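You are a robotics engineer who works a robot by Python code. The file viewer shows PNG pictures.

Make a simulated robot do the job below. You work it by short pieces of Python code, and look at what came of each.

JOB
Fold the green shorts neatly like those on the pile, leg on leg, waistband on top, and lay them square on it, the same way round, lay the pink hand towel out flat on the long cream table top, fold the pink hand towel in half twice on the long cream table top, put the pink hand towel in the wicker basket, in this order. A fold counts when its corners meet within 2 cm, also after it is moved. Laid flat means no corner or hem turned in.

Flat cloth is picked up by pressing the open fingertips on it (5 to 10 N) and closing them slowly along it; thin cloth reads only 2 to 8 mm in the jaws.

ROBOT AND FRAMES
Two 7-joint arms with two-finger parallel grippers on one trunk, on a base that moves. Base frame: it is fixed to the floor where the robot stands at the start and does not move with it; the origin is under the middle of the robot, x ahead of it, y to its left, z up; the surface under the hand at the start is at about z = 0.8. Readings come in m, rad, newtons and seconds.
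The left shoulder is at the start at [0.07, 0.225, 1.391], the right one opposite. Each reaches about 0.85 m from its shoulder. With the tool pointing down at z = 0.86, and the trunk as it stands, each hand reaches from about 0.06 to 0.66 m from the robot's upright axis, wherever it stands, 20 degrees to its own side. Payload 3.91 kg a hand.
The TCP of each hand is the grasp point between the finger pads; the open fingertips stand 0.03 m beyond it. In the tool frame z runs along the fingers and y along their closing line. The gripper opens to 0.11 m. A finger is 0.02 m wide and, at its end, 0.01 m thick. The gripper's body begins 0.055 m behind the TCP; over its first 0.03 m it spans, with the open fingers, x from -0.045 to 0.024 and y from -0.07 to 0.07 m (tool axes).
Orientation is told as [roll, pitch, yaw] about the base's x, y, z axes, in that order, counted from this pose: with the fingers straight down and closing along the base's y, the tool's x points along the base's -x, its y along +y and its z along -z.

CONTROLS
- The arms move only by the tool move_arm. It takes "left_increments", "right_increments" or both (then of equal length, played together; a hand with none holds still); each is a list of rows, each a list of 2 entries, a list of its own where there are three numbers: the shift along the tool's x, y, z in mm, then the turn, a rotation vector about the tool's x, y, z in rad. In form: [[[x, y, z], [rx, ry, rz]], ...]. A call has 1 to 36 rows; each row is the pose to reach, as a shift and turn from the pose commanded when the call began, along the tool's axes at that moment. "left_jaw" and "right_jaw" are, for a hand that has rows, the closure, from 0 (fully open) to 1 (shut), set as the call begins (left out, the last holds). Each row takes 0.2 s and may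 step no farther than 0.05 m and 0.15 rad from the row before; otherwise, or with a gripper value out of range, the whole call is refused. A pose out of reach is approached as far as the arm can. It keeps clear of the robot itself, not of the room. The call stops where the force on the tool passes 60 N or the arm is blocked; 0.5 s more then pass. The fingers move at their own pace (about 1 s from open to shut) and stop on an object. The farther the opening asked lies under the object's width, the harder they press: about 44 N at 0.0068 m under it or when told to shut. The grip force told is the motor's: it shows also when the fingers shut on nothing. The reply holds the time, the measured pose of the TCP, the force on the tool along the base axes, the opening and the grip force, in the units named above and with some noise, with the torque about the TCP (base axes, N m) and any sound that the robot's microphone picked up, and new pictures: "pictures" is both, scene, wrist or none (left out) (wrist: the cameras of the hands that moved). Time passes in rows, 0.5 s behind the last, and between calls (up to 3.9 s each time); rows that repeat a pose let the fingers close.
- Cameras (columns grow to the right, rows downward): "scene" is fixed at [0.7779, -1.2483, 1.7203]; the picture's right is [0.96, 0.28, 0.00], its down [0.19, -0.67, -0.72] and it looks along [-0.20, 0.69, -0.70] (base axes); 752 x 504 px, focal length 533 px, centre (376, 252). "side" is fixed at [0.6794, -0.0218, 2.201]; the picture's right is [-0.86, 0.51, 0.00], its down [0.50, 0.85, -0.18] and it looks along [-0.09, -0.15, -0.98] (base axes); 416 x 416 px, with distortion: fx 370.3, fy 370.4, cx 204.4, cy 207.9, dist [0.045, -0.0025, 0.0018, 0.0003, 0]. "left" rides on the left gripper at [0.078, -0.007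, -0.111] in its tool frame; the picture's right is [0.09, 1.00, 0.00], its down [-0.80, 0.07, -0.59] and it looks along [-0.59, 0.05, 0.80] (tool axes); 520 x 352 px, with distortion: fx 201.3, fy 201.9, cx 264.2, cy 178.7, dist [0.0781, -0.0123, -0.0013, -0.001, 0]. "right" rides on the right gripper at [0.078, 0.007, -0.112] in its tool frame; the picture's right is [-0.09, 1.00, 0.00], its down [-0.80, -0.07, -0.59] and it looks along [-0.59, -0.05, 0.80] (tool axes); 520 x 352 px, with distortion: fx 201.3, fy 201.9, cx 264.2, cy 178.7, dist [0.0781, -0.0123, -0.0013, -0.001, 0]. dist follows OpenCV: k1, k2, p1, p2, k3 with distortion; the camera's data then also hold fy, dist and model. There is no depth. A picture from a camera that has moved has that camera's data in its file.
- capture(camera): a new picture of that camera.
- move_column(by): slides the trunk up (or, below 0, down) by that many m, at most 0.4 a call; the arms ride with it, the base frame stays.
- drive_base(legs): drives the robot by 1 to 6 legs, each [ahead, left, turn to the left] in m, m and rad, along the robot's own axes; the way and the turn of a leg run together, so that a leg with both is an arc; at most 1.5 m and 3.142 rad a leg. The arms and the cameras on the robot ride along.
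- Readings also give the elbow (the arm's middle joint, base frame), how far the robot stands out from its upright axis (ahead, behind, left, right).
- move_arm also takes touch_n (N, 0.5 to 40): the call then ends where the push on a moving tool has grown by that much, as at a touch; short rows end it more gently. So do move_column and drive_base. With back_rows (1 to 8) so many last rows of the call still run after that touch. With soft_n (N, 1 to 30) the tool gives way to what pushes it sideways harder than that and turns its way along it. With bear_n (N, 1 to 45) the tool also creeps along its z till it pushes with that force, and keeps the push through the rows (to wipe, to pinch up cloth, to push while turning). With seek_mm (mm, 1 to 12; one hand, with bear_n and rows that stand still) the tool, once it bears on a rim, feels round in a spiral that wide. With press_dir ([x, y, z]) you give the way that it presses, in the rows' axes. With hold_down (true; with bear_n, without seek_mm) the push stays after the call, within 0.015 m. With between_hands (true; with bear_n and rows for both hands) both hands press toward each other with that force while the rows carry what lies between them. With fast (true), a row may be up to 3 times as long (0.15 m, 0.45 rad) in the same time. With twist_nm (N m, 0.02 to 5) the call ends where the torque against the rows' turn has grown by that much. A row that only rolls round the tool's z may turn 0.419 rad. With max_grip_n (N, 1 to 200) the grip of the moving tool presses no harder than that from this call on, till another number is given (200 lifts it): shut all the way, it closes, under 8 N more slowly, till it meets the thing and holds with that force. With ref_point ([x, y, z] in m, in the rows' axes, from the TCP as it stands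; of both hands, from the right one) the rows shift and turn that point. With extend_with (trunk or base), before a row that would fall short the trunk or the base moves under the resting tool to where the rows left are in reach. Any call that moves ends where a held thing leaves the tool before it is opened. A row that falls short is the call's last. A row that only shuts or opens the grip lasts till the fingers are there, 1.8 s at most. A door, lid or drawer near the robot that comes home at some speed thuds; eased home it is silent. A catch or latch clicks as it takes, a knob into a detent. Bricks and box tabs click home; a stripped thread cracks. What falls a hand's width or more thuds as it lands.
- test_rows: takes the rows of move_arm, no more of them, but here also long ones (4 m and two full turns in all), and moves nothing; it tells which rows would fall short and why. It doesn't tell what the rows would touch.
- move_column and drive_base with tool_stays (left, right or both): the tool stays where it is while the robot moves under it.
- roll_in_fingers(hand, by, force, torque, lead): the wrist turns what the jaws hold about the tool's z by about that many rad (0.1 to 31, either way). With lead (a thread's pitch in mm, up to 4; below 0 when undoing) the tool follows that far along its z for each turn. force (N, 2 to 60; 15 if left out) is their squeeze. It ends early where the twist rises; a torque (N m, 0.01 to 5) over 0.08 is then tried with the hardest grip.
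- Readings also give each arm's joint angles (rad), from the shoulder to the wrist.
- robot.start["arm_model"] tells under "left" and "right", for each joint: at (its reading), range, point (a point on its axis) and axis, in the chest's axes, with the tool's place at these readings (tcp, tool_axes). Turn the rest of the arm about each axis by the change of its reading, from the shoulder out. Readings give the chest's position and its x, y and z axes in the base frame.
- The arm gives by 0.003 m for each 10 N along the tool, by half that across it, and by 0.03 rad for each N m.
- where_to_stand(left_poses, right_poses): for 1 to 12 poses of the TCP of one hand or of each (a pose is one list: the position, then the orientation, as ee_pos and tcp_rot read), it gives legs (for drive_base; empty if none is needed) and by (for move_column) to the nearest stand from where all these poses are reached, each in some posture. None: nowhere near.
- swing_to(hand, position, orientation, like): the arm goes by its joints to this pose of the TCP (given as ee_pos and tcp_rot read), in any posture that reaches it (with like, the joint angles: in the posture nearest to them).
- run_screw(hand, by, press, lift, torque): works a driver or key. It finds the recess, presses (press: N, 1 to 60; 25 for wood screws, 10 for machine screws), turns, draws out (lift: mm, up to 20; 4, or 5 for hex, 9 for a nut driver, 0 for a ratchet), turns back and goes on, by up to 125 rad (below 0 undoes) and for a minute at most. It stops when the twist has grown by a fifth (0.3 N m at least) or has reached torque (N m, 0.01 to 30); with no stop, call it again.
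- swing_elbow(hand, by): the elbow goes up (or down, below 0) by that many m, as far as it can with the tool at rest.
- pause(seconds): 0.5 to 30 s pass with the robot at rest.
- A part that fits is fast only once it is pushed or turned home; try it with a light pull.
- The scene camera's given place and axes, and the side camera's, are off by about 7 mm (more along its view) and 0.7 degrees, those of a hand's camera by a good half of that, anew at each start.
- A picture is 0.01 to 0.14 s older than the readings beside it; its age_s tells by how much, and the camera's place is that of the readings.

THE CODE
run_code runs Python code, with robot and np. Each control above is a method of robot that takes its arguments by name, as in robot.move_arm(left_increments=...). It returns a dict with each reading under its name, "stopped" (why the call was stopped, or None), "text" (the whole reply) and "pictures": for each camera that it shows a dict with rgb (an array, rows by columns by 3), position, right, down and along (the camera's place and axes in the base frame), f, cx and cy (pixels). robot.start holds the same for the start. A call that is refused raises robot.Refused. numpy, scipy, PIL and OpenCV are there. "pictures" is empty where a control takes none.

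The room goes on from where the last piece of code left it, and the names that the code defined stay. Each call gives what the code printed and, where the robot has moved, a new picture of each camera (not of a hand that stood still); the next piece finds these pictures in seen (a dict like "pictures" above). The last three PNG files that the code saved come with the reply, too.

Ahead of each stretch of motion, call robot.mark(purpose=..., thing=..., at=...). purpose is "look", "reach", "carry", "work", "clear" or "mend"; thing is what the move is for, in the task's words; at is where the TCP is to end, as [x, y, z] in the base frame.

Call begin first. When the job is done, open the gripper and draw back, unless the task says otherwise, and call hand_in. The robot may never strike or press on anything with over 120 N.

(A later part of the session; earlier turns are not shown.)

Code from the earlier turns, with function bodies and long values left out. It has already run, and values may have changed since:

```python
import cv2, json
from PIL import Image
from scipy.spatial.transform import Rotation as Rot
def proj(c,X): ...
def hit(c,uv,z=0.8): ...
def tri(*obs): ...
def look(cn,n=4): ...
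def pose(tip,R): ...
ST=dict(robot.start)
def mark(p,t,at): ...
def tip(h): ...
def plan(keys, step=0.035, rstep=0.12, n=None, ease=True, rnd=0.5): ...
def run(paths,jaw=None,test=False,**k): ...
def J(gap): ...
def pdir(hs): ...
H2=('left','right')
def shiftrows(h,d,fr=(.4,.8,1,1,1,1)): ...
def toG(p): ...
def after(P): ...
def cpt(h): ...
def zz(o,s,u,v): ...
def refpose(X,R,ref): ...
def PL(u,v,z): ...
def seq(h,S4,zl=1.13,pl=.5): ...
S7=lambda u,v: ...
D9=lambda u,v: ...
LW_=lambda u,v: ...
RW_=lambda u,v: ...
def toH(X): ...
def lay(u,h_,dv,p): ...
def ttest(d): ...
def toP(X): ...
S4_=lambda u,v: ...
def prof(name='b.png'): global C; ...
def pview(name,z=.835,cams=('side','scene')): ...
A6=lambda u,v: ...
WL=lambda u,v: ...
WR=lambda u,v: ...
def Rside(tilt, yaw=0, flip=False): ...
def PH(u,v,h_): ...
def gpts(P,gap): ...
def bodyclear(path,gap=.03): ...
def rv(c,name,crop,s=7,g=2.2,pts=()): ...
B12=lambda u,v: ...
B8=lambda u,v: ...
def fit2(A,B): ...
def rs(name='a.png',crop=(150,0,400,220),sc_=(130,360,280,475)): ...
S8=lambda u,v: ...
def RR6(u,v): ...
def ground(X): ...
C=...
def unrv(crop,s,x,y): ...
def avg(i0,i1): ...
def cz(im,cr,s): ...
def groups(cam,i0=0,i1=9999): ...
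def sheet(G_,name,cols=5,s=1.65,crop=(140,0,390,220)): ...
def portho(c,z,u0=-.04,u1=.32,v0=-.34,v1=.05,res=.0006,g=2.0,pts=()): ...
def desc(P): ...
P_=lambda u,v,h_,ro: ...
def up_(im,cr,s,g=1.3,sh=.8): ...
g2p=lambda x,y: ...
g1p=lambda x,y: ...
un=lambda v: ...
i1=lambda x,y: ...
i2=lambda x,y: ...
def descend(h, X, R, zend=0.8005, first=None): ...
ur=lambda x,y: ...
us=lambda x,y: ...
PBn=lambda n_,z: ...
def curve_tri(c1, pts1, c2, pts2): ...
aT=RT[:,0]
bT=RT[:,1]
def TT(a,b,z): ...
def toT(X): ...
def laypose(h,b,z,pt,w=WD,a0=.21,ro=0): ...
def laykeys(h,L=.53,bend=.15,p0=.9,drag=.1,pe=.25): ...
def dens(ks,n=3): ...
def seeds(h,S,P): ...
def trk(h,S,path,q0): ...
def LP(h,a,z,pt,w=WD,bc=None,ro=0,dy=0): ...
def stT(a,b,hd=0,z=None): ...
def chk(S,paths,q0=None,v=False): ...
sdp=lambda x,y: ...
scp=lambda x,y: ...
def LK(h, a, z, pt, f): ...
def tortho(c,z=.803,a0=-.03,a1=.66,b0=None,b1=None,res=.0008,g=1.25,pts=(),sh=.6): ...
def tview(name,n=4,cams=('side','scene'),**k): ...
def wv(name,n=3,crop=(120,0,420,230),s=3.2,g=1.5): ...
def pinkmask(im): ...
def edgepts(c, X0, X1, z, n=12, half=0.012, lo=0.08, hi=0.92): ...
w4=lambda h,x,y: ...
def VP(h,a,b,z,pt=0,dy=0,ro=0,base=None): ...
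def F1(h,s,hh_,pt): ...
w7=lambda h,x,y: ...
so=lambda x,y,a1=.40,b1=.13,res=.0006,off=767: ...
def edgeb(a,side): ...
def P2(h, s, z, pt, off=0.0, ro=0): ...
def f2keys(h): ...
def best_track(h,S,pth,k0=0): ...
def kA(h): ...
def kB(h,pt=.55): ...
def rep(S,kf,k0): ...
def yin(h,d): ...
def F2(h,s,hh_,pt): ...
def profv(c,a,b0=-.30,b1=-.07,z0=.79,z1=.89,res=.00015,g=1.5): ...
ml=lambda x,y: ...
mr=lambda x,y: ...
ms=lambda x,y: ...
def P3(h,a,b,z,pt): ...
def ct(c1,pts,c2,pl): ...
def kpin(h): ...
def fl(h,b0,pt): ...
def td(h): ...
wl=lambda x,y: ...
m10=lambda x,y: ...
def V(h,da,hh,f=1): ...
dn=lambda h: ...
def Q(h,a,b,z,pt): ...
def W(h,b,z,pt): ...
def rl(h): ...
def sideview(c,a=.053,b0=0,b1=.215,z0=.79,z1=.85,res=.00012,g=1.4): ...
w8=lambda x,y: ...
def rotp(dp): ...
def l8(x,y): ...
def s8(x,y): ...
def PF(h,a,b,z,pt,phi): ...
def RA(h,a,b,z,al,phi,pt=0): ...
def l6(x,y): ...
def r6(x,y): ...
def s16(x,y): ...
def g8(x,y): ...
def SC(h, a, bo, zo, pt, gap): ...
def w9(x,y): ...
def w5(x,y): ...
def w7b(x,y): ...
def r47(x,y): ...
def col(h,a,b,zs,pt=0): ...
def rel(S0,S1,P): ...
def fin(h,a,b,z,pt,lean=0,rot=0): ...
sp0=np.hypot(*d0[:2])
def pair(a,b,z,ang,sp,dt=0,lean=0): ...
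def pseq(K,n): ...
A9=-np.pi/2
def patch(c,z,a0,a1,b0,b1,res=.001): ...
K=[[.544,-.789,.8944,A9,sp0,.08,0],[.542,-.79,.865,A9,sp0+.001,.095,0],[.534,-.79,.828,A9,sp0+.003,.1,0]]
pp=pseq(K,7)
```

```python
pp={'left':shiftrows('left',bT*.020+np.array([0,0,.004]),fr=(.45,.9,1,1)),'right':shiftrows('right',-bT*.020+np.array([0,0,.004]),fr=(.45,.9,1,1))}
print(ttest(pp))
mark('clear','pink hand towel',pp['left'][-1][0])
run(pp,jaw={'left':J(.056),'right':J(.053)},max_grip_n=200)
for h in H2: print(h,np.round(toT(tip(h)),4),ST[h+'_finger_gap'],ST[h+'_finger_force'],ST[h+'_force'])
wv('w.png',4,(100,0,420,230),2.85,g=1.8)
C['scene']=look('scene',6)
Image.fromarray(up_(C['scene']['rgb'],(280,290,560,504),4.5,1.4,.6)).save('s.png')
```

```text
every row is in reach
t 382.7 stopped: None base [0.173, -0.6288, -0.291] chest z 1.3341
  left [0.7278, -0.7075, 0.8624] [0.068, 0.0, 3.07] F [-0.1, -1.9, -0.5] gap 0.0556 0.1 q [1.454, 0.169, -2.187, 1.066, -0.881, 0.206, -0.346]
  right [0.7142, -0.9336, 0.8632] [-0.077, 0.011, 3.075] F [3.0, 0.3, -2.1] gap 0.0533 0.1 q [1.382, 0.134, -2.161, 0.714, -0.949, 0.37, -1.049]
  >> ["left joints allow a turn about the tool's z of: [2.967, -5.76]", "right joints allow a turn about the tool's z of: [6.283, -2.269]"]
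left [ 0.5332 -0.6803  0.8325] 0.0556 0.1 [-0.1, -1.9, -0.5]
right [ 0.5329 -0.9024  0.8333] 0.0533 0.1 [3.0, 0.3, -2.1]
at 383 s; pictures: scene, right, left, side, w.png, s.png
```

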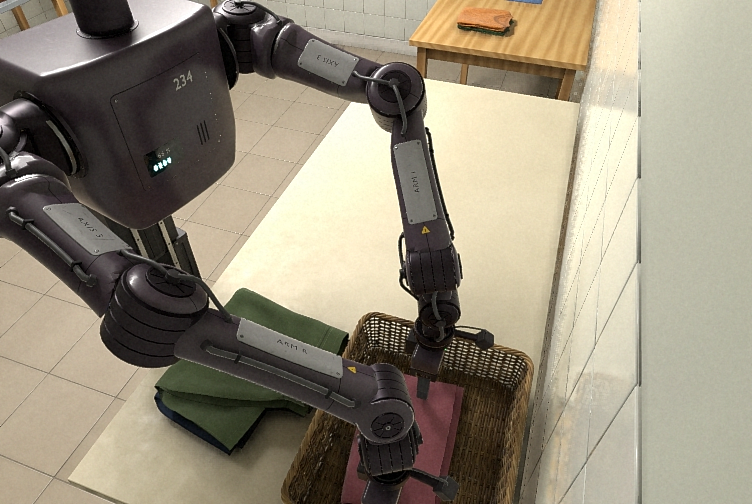

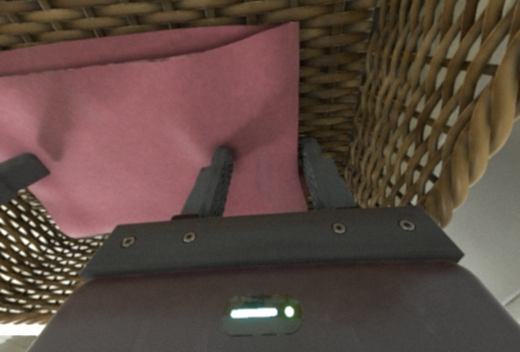

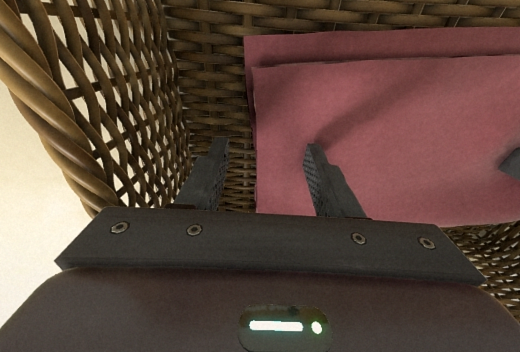

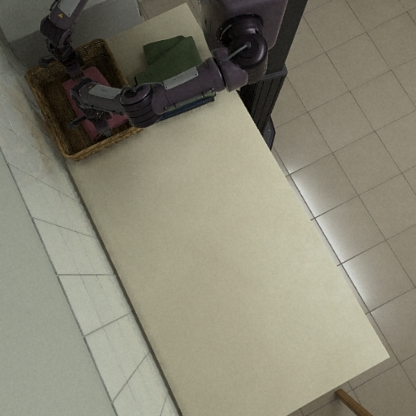

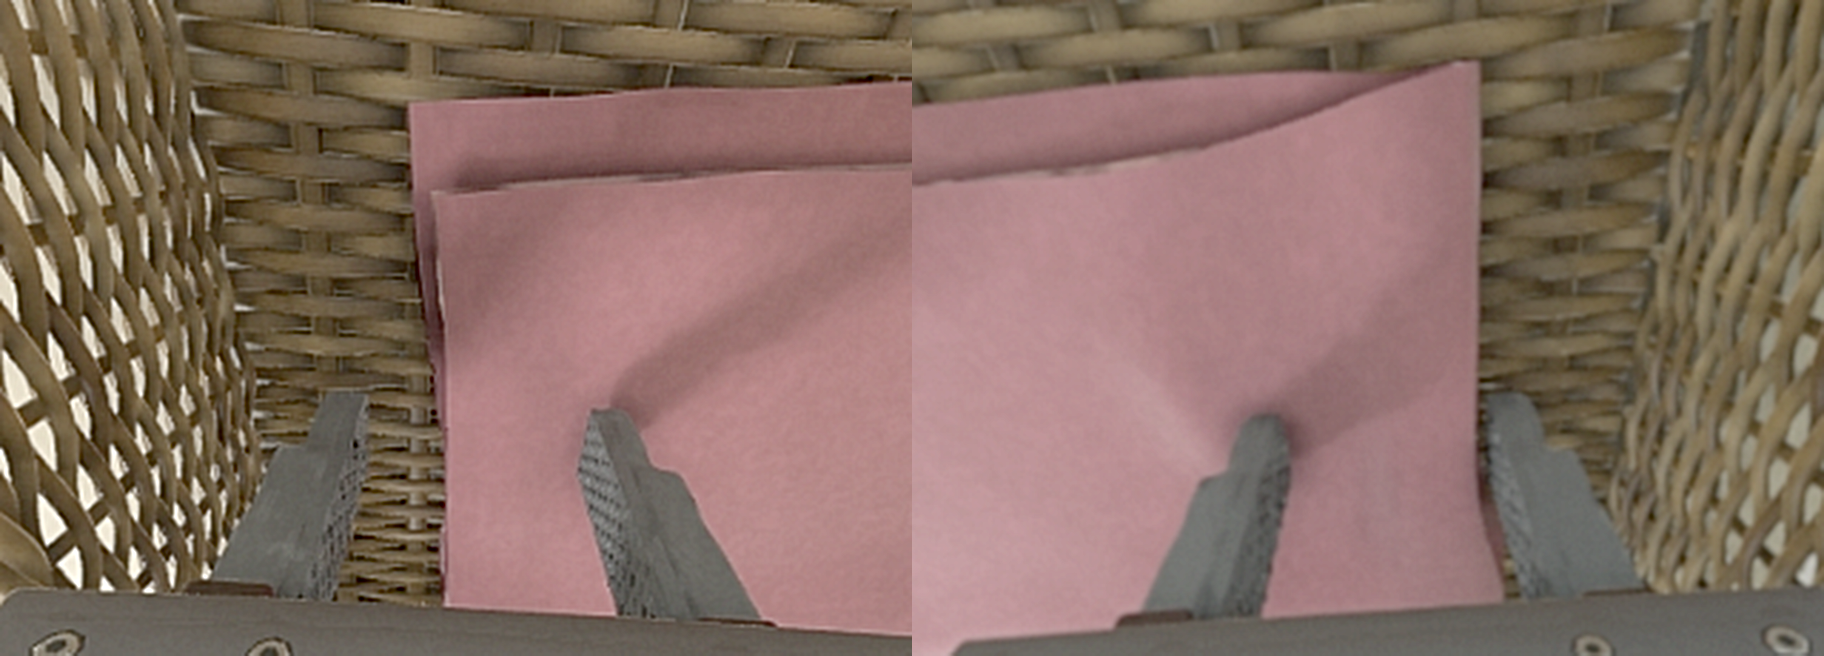

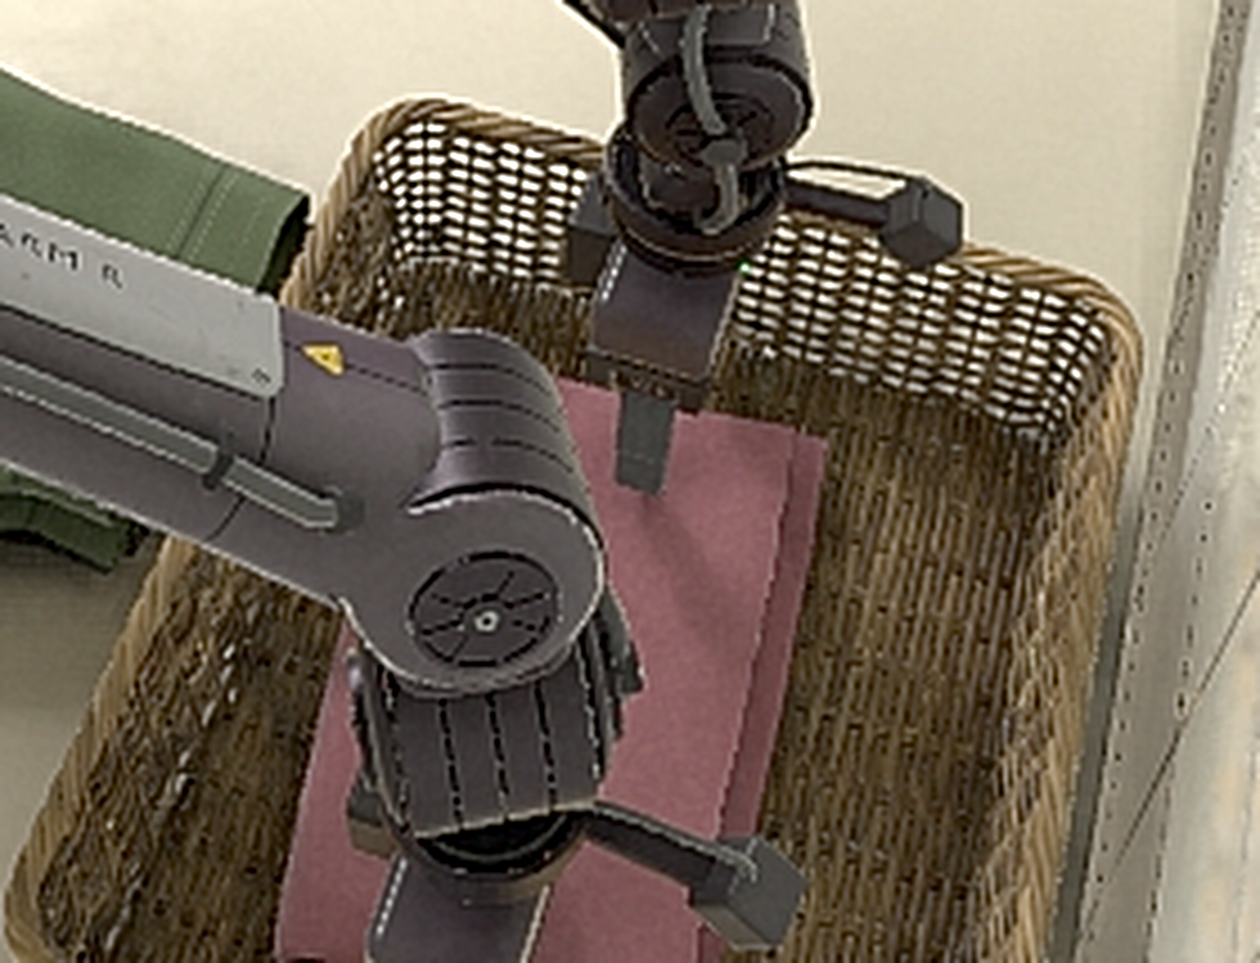

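```python
cL0=look('left',8);cR0=look('right',8);cS0=look('scene',8)
def tl_(h,a,b,z,tilt):
    s=-1 if h=='left' else 1
    return pair(a,b-s*0,z,A9,0,.18-tilt)[h]
for aL,aR in((.59,.57),(.58,.56),(.57,.55)):
    kL=[tl_('left',.537,-.678,.88,.08),tl_('left',aL,-.645,.925,.3)]
    kR=[tl_('right',.535,-.903,.88,.08),tl_('right',aR,-.93,.925,.15)]
    pp=plan({'left':kL,'right':kR},step=.025);t=ttest(pp);print(aL,aR,t)
    if t.startswith('every'): break
if t.startswith('every'):
    mark('clear','pink hand towel',kL[-1][0])
    run(pp)
    for cn in ['left','right','scene']: C[cn]=look(cn,12)
    print([toT(C[h]['position']) for h in H2])
    Image.fromarray(np.hstack([up_(C['left']['rgb'],(200,40,360,210),5.5,1.8,.7),up_(C['right']['rgb'],(170,20,330,190),5.5,1.5,.7)])).save('w.png')
    Image.fromarray(np.hstack([tortho(cc,z=.825,a0=.53,a1=.64,b0=-.74,b1=-.63,res=.00015,g=1.8) for cc in(cL0,C['left'])])).save('t.png')
    Image.fromarray(up_(C['scene']['rgb'],(280,290,560,504),4.5,1.4,.6)).save('s.png')
```

```text
0.59 0.57 every row is in reach
t 385.5 stopped: None base [0.173, -0.6288, -0.291] chest z 1.3341
  left [0.786, -0.6675, 0.9541] [0.297, 0.012, 3.072] F [0.8, -0.8, 0.2] gap 0.0556 0.1 q [1.604, 0.469, -2.094, 1.222, -0.82, 0.33, -0.489]
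  right [0.7496, -0.9666, 0.9543] [-0.152, 0.0, 3.077] F [2.6, 0.3, -1.6] gap 0.0533 0.1 q [1.513, 0.099, -2.217, 0.548, -1.07, 0.648, -1.176]
  >> ["left joints allow a turn about the tool's z of: [2.793, -4.014]", "right joints allow a turn about the tool's z of: [4.363, -2.094]"]
[array([ 0.6607, -0.599 ,  1.0515]), array([ 0.6479, -0.9581,  1.0592])]
at 386 s; pictures: scene, right, left, side, w.png, t.png, s.png
```

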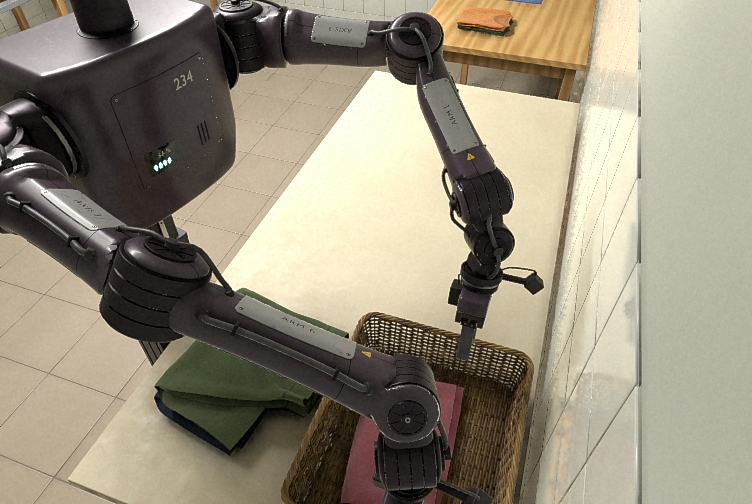

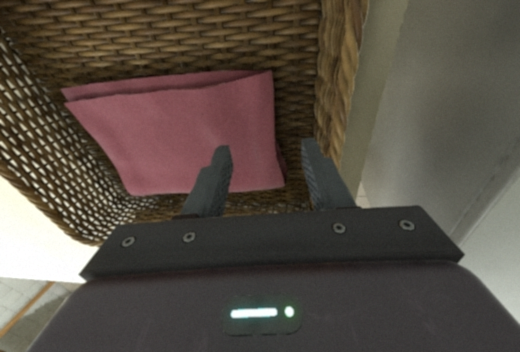

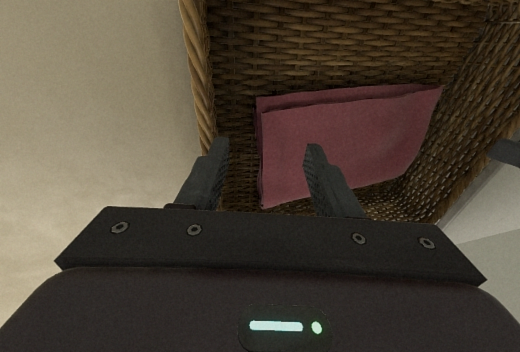

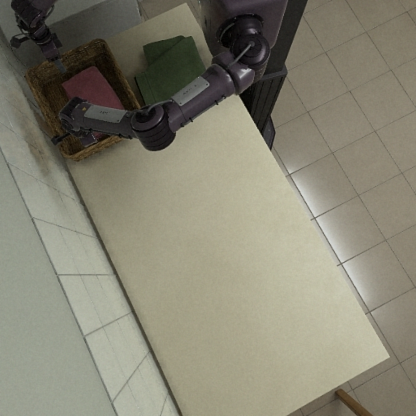

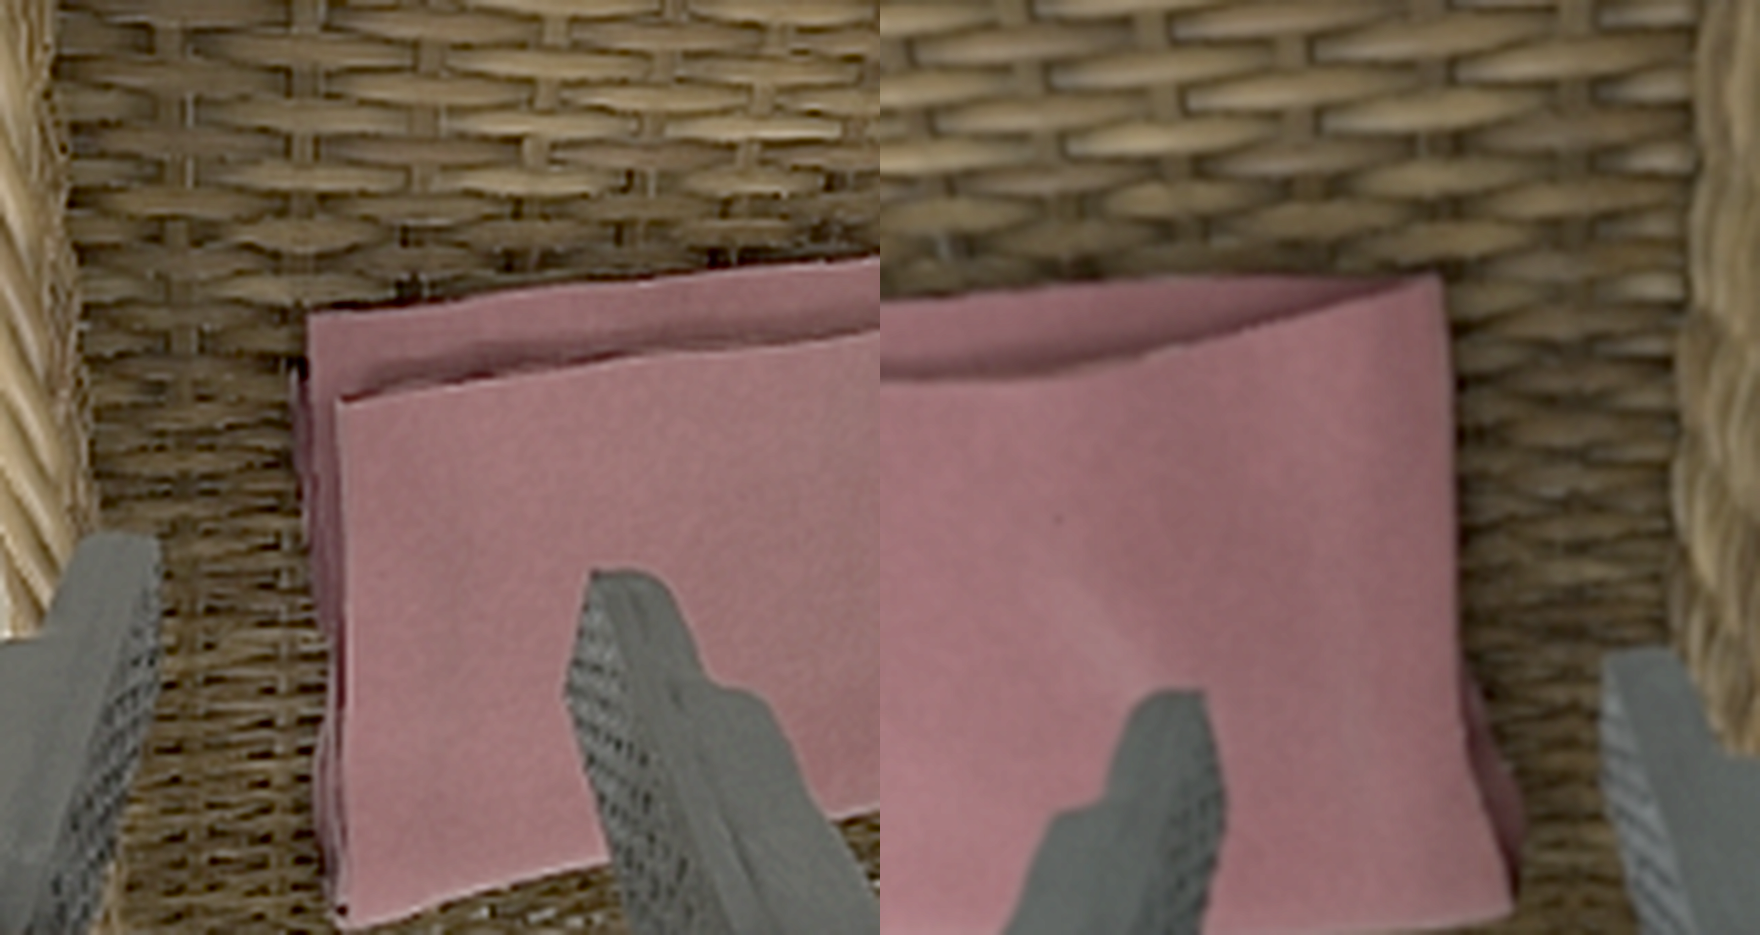

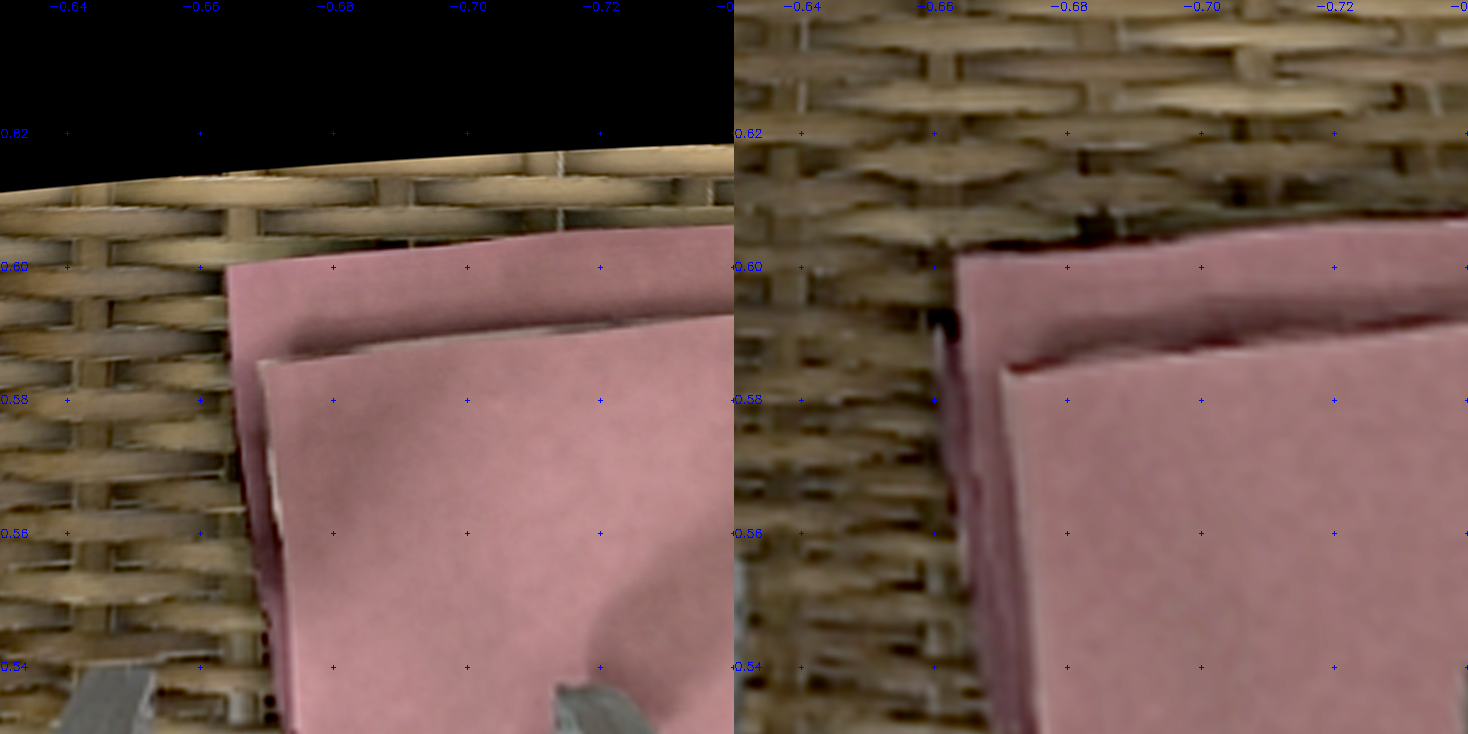

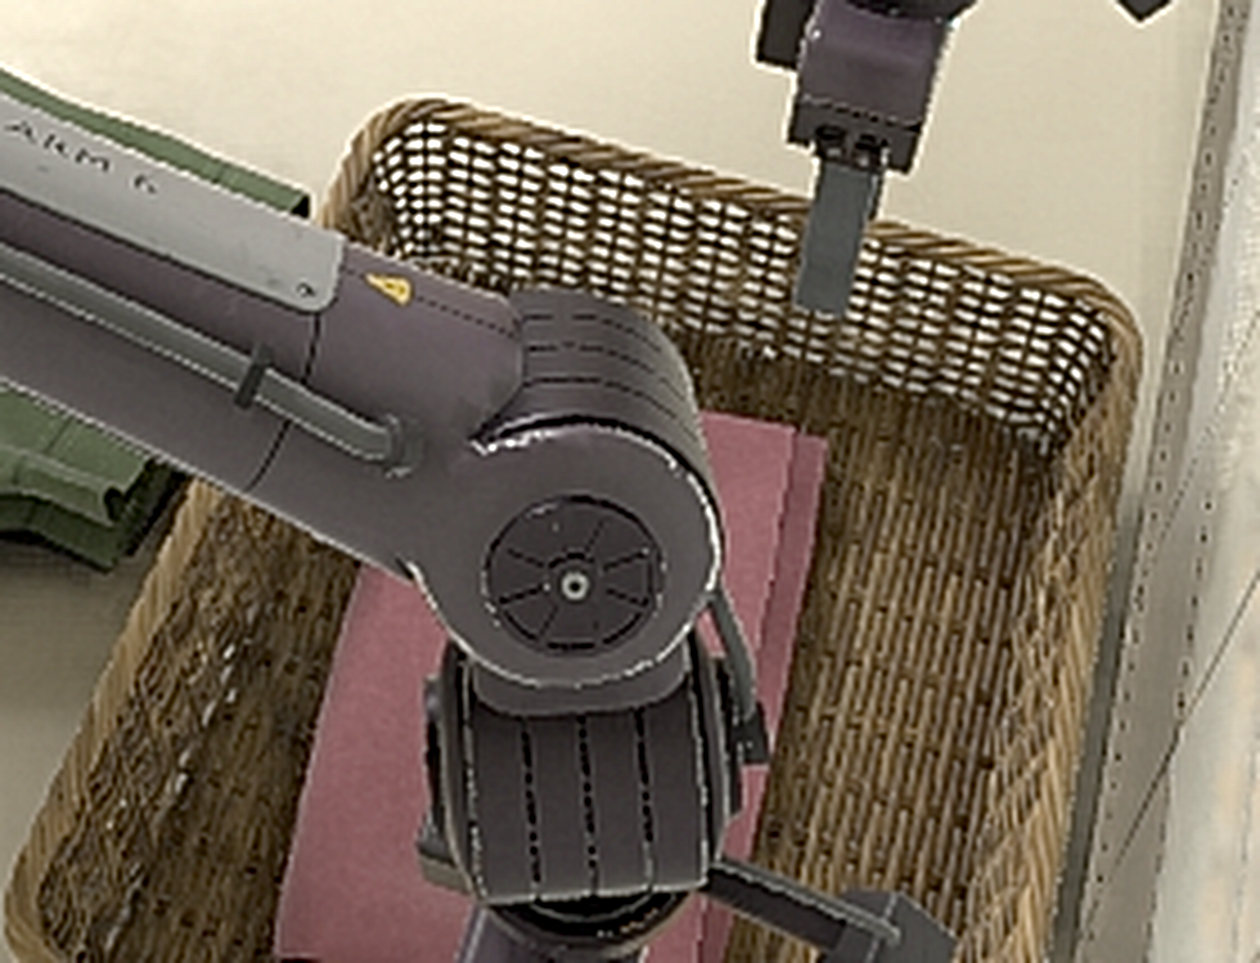

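```python
c=C['left']=look('left',30)
Image.fromarray(up_(c['rgb'],(240,88,285,215),12,2.2,.8).transpose(1,0,2)[::-1].copy()).save('w.png')
def w55(x,y,o=0): return np.array([(200 if o==0 else 170)+(x-o+.5)/5.5-.5,(40 if o==0 else 20)+(y+.5)/5.5-.5])
def px(c,a,b,z=.825): return np.array(proj(c,TT(a,b,z)))
def tpx(c,x,y): return px(c,.64-y*.00015,-.63-(x%734)*.00015)
for nm,p0,p1 in [('A',(226,267),(957,256)),('D',(262,364),(1005,375))]:
    X,e=tri((cL0,tpx(cL0,*p0)),(c,tpx(c,*p1)));print(nm,np.round(toT(X),4),e)
def s45(x,y): return np.array([280+(x+.5)/4.5-.5,290+(y+.5)/4.5-.5])
for nm,p1,s in [('A',(957,256),(827,438)),('D',(1005,375),(797,430))]:
    X,e=tri((C['scene'],s45(*s)),(c,tpx(c,*p1)));print(nm,np.round(toT(X),4),e)
for z in(.812,.817,.822): print(z,np.round(toT(hit(c,tpx(c,935,325),z)),4))
```

```text
Traceback (most recent call last):
  File "code246", line 7, in <module>
    X,e=tri((cL0,tpx(cL0,*p0)),(c,tpx(c,*p1)));print(nm,np.round(toT(X),4),e)
        ~~~^^^^^^^^^^^^^^^^^^^^^^^^^^^^^^^^^^^
  File "code2", line 23, in tri
    d=ray(c,uv);M=np.eye(3)-np.outer(d,d);A+=M;b+=M@c['position']
  File "code2", line 16, in ray
    p=cv2.undistortPointsIter(np.array([[uv]],float),K(c),Dd(c),None,None,(3,50,1e-9))[0,0]
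                                                     ~^^^
TypeError: 'list' object is not callable
at 386 s; pictures: w.png
```

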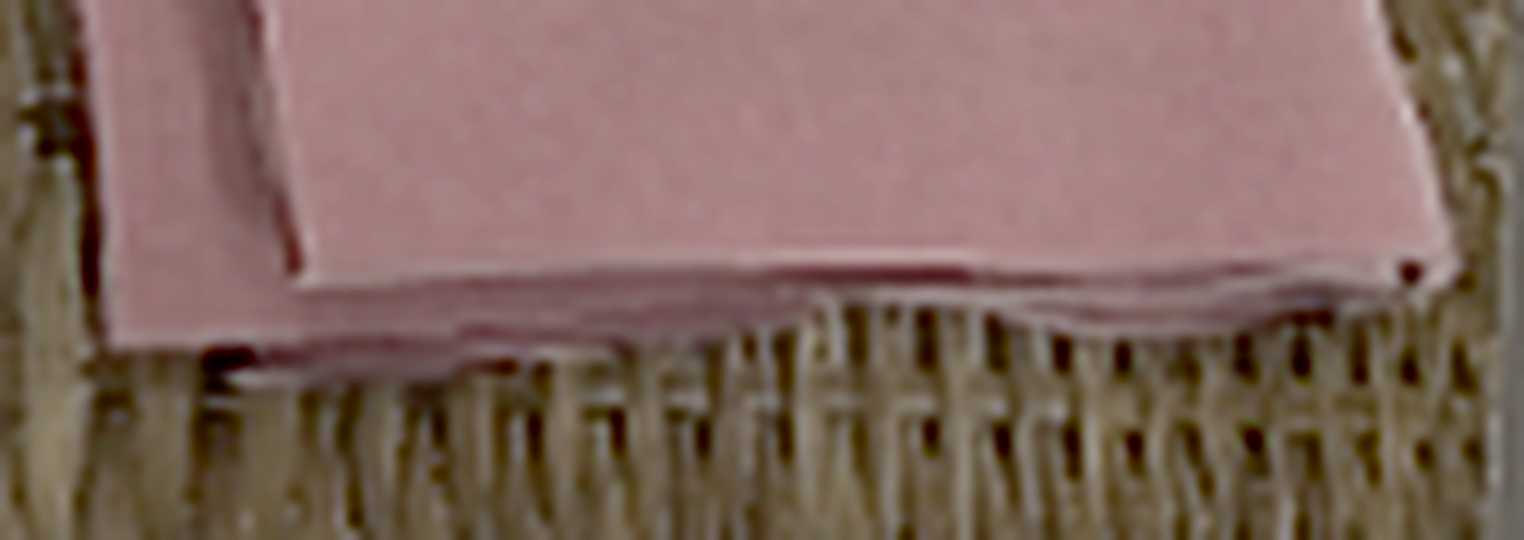

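```python
def K(c): return np.array([[c['f'],0,c['cx']],[0,c.get('fy',c['f']),c['cy']],[0,0,1.]])
X=TT(.6,-.7,.82);print(np.round(toT(hit(c,np.array(proj(c,X)),.82)),4))
for nm,p0,p1 in [('A',(226,267),(957,256)),('D',(262,364),(1005,375))]:
    X,e=tri((cL0,tpx(cL0,*p0)),(c,tpx(c,*p1)));print(nm,np.round(toT(X),4),e)
def s45(x,y): return np.array([280+(x+.5)/4.5-.5,290+(y+.5)/4.5-.5])
for nm,p1,s in [('A',(957,256),(827,438)),('D',(1005,375),(797,430))]:
    X,e=tri((C['scene'],s45(*s)),(c,tpx(c,*p1)));print(nm,np.round(toT(X),4),e)
for z in(.812,.817,.822): print(z,np.round(toT(hit(c,tpx(c,935,325),z)),4))
C['scene']=look('scene',24)
Image.fromarray(up_(C['scene']['rgb'],(425,370,480,470),10,1.8,.7)).save('s.png')
C['right']=look('right',24)
Image.fromarray(up_(C['right']['rgb'],(50,55,300,205),7,1.9,.8)).save('r.png')
```

```text
[ 0.6  -0.7   0.82]
A [ 0.6002 -0.6642  0.8214] [array([ 0.5, -0.9]), array([-0.3,  0.4])]
D [ 0.586  -0.669   0.8308] [array([-0.3,  0.5]), array([ 0.1, -0.2])]
A [ 0.6015 -0.6617  0.8302] [array([0.7, 0.4]), array([-0.3,  1.5])]
D [ 0.5878 -0.6665  0.8379] [array([0.1, 0.1]), array([-0.1,  0.3])]
0.812 [ 0.5872 -0.6637  0.812 ]
0.817 [ 0.5888 -0.6623  0.817 ]
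0.822 [ 0.5903 -0.661   0.822 ]
at 386 s; pictures: s.png, r.png
```

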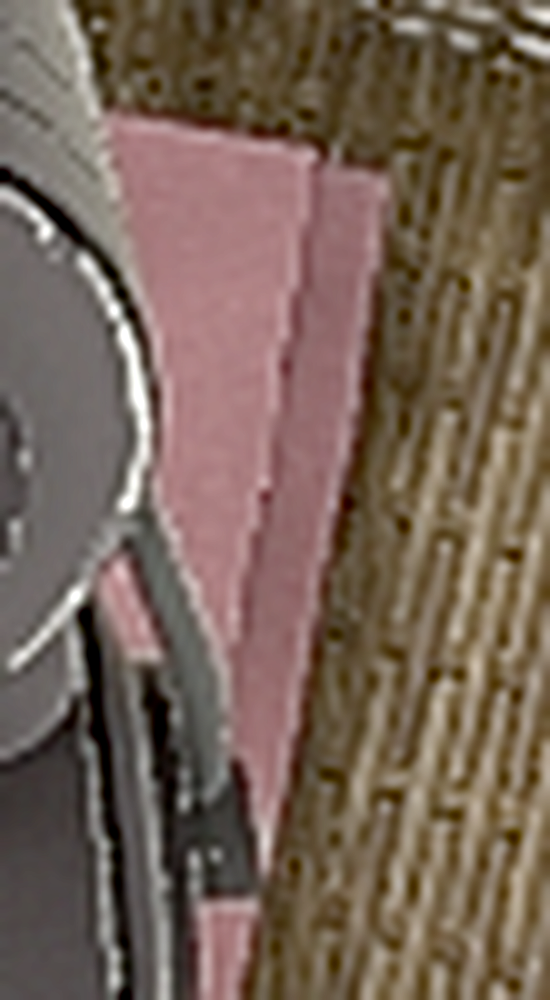

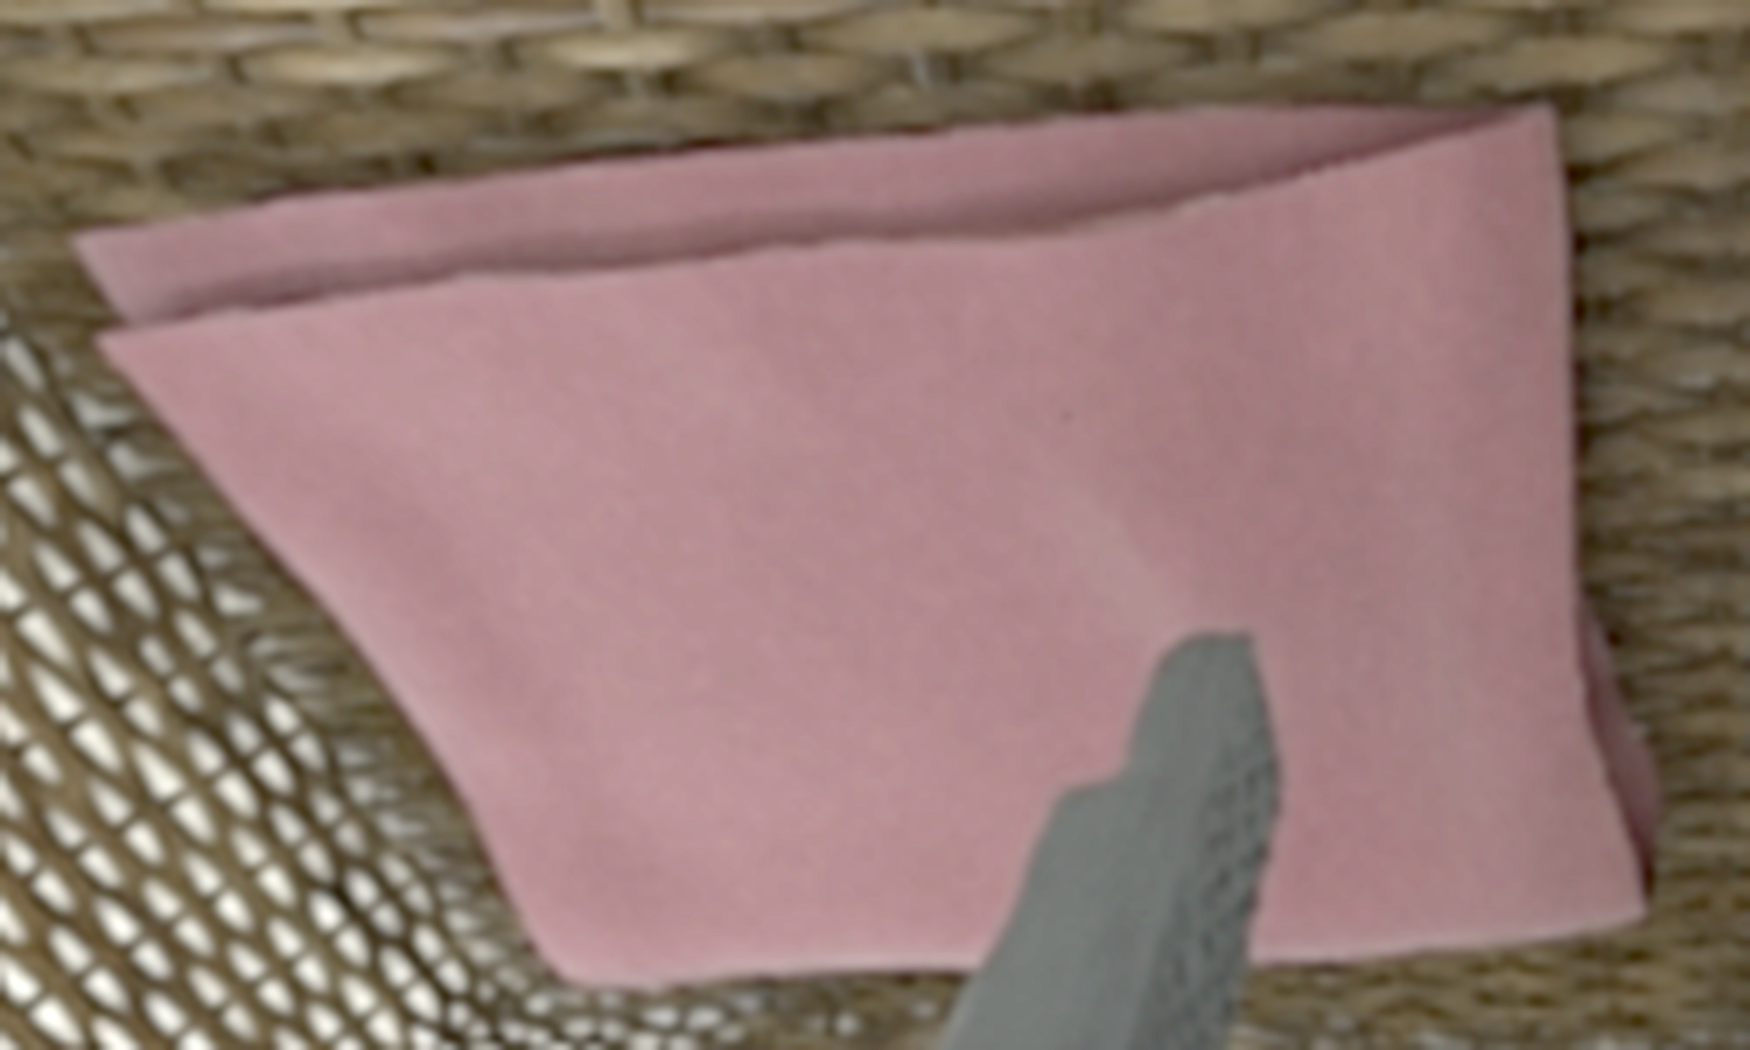

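```python
def r7(x,y): return np.array([50+(x+.5)/7-.5,55+(y+.5)/7-.5])
cl,cr=C['left'],C['right']
for nm,l,r in [('A',tpx(cl,957,256),r7(72,237)),('D',tpx(cl,1005,375),r7(98,342)),('crease hem',np.array([262.3,208.3]),r7(570,985)),('top tube',np.array([443,86.5]),r7(1552,108))]:
    X,e=tri((cl,l),(cr,r));print(nm,np.round(toT(X),4),e)
for z in(.825,.835,.845): print('far crease',z,np.round(toT(hit(cr,r7(1645,910),z)),4))
Image.fromarray(np.hstack([tortho(cc,z=.828,a0=.40,a1=.65,b0=-.98,b1=-.62,res=.0004,g=1.9) for cc in(cl,cr)])).save('t.png')
Image.fromarray(up_(cl['rgb'],(340,70,460,170),10,2.3,.8)).save('w.png')
C['side']=look('side',20)
Image.fromarray(tortho(C['side'],z=.828,a0=.38,a1=.70,b0=-1.0,b1=-.6,res=.0005,g=1.7)).save('s.png')
```

```text
A [ 0.6019 -0.664   0.8229] [array([ 0. , -0.8]), array([0.3, 0.8])]
D [ 0.5874 -0.668   0.8333] [array([-0. , -0.7]), array([0.3, 0.7])]
crease hem [ 0.4397 -0.6777  0.836 ] [array([-0.1, -0.5]), array([-0.1,  0.5])]
top tube [ 0.6099 -0.9272  0.8298] [array([ 0.7, -1.5]), array([0. , 2.1])]
far crease 0.825 [ 0.4612 -0.9356  0.825 ]
far crease 0.835 [ 0.4692 -0.9366  0.835 ]
far crease 0.845 [ 0.4771 -0.9375  0.845 ]
at 386 s; pictures: t.png, w.png, s.png
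```

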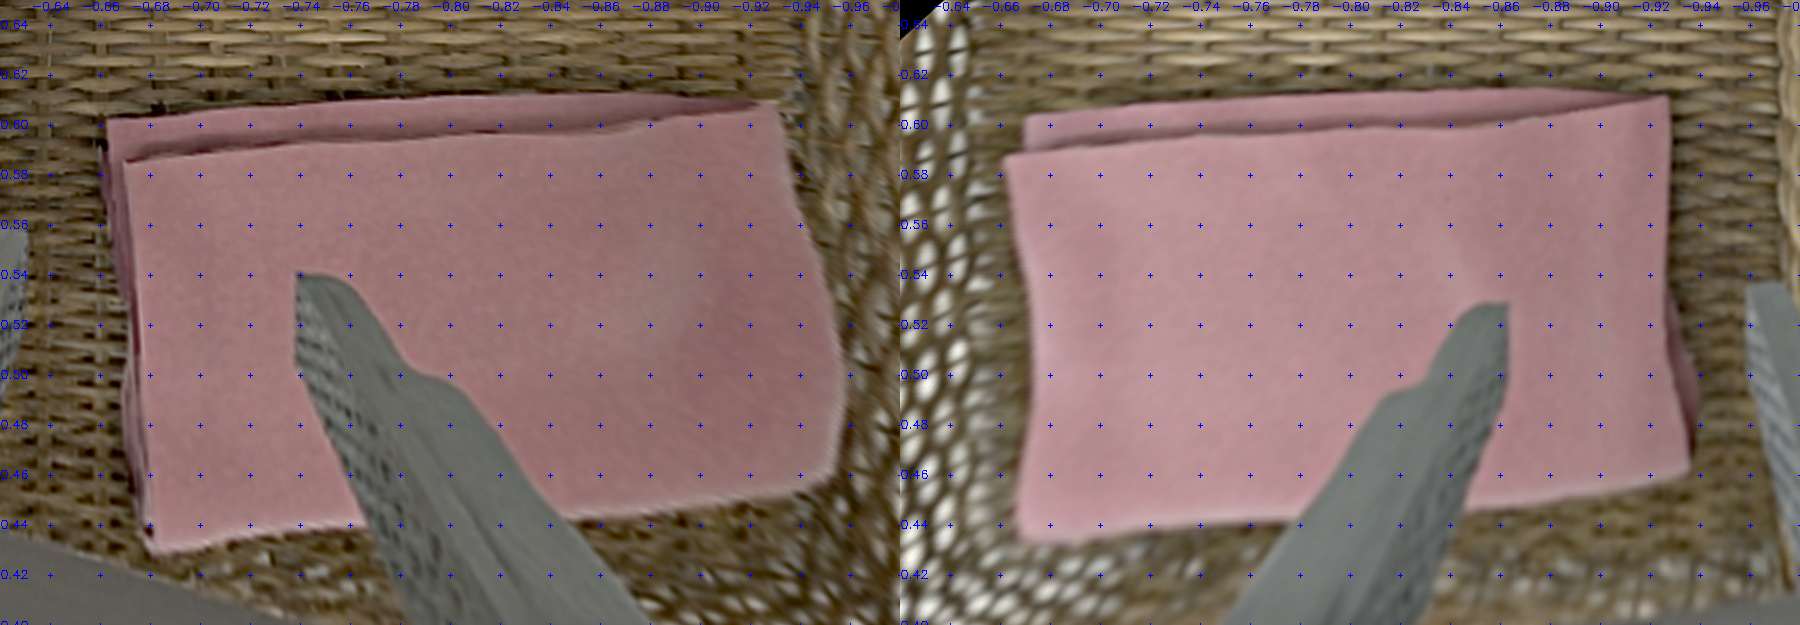

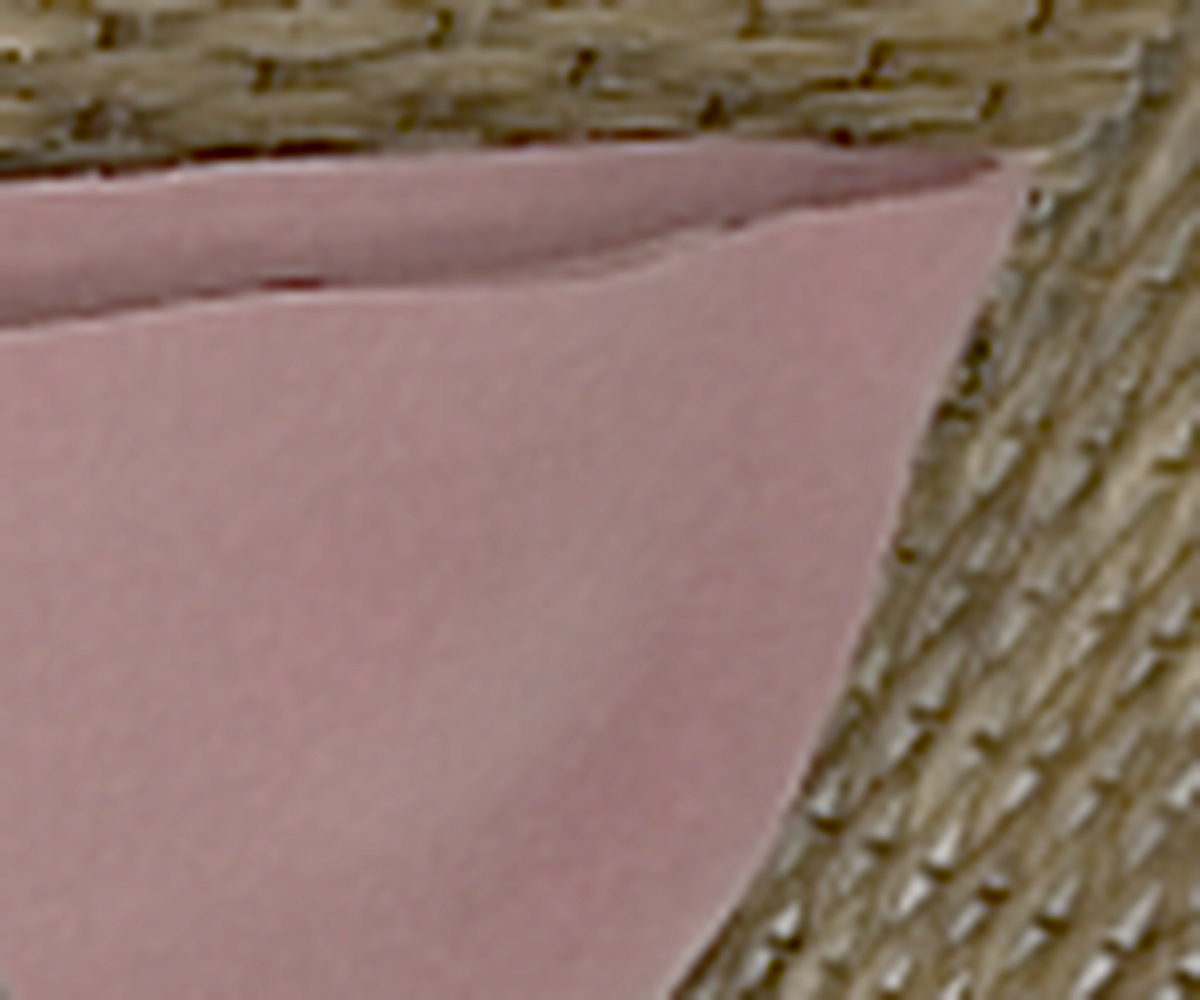

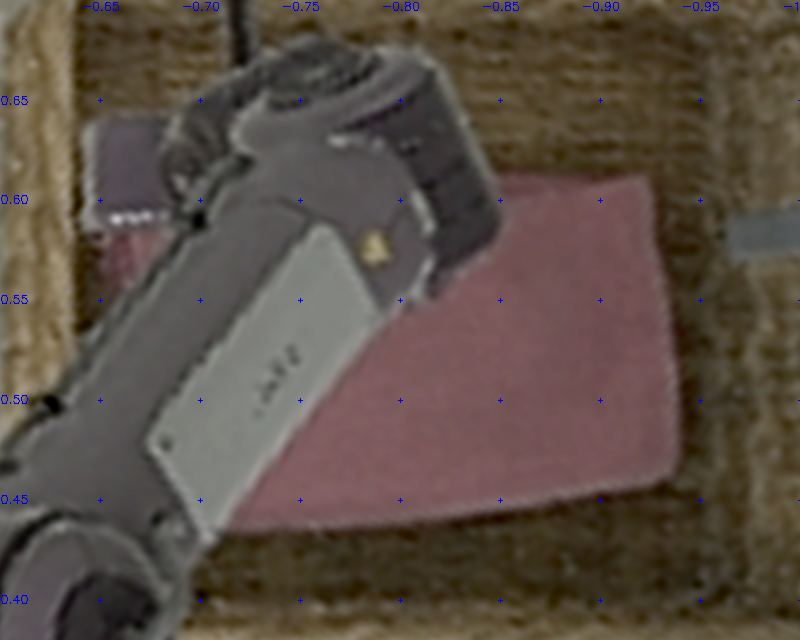

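```python
def vp(h,a,b,z,camdir,lean=0,leandir=0):
    # vertical hand with its camera toward table angle camdir; fingers lean toward leandir
    x=np.cos(camdir)*aT+np.sin(camdir)*bT;zz=np.array([0,0,-1.]);R=np.c_[x,np.cross(zz,x),zz]
    e=np.cos(leandir)*aT+np.sin(leandir)*bT;R=Rot.from_rotvec(np.cross(zz,e)*lean).as_matrix()@R
    return pose(TT(a,b,z),R)
kL=[vp('left',.58,-.65,.90,1.3),vp('left',.578,-.645,.85,np.pi/2)]
print(ttest(plan({'left':kL},step=.03,rstep=.145)))
for a,b,z,cd,ln in[(.585,-.945,.86,-1.57,0),(.56,-.945,.86,-1.3,0),(.54,-.945,.86,-1.1,0),(.53,-.945,.86,-1.0,0),(.55,-.97,.915,-1.2,0),(.56,-.98,.915,-1.3,0),(.54,-.98,.915,-1.2,0)]:
    kR=[vp('right',(a+.57)/2,(b-.93)/2,max(z,.915),cd*.8),vp('right',a,b,z,cd,ln)]
    print(a,b,z,np.round(toT(kR[1][0]+kR[1][1]@[.078,.007,-.112]),3),ttest(plan({'right':kR},step=.03,rstep=.145))[:150])
print(ST['trunk travel left (down, up)'])
```

```text
every row is in reach
0.585 -0.945 0.86 [ 0.578 -1.023  1.002] right hand would fall short: row 11, 12, 13 (row 11: joint 3 at its end (1 is at the shoulder); short by 0.007 m and 0.052 rad; another posture of the
0.56 -0.945 0.86 [ 0.574 -1.022  1.002] every row is in reach
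0.54 -0.945 0.86 [ 0.569 -1.018  1.002] every row is in reach
0.53 -0.945 0.86 [ 0.566 -1.014  1.002] every row is in reach
0.55 -0.97 0.915 [ 0.572 -1.045  1.057] every row is in reach
0.56 -0.98 0.915 [ 0.574 -1.057  1.057] every row is in reach
0.54 -0.98 0.915 [ 0.562 -1.055  1.057] every row is in reach
[-0.829, 0.111]
at 386 s; pictures: scene, side
```

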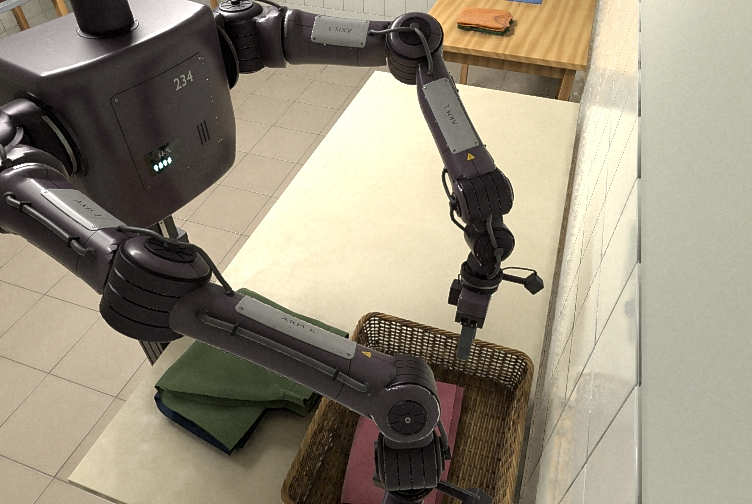

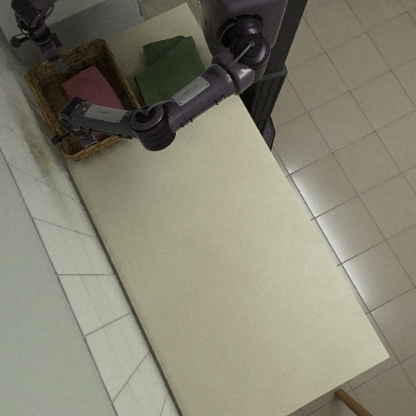

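```python
import inspect
print(toT(tip('left')),toT(tip('right')))
```

```text
[ 0.5893 -0.6438  0.9254] [ 0.5698 -0.9311  0.9246]
at 386 s; pictures: none, as the robot has not moved
```

```python
wv('/tmp/w.png',n=4,crop=(60,0,460,300),s=2.2)
tview('/tmp/t.png',n=6,z=.825,a0=.33,a1=.76,b0=-1.03,b1=-.56,res=.0007)
Image.fromarray(up_(C['scene']['rgb'],(0,0,752,504),1.6,1.2,.3)).save('/tmp/s.png')
```

```text
at 386 s; pictures: w.png, t.png, s.png
```

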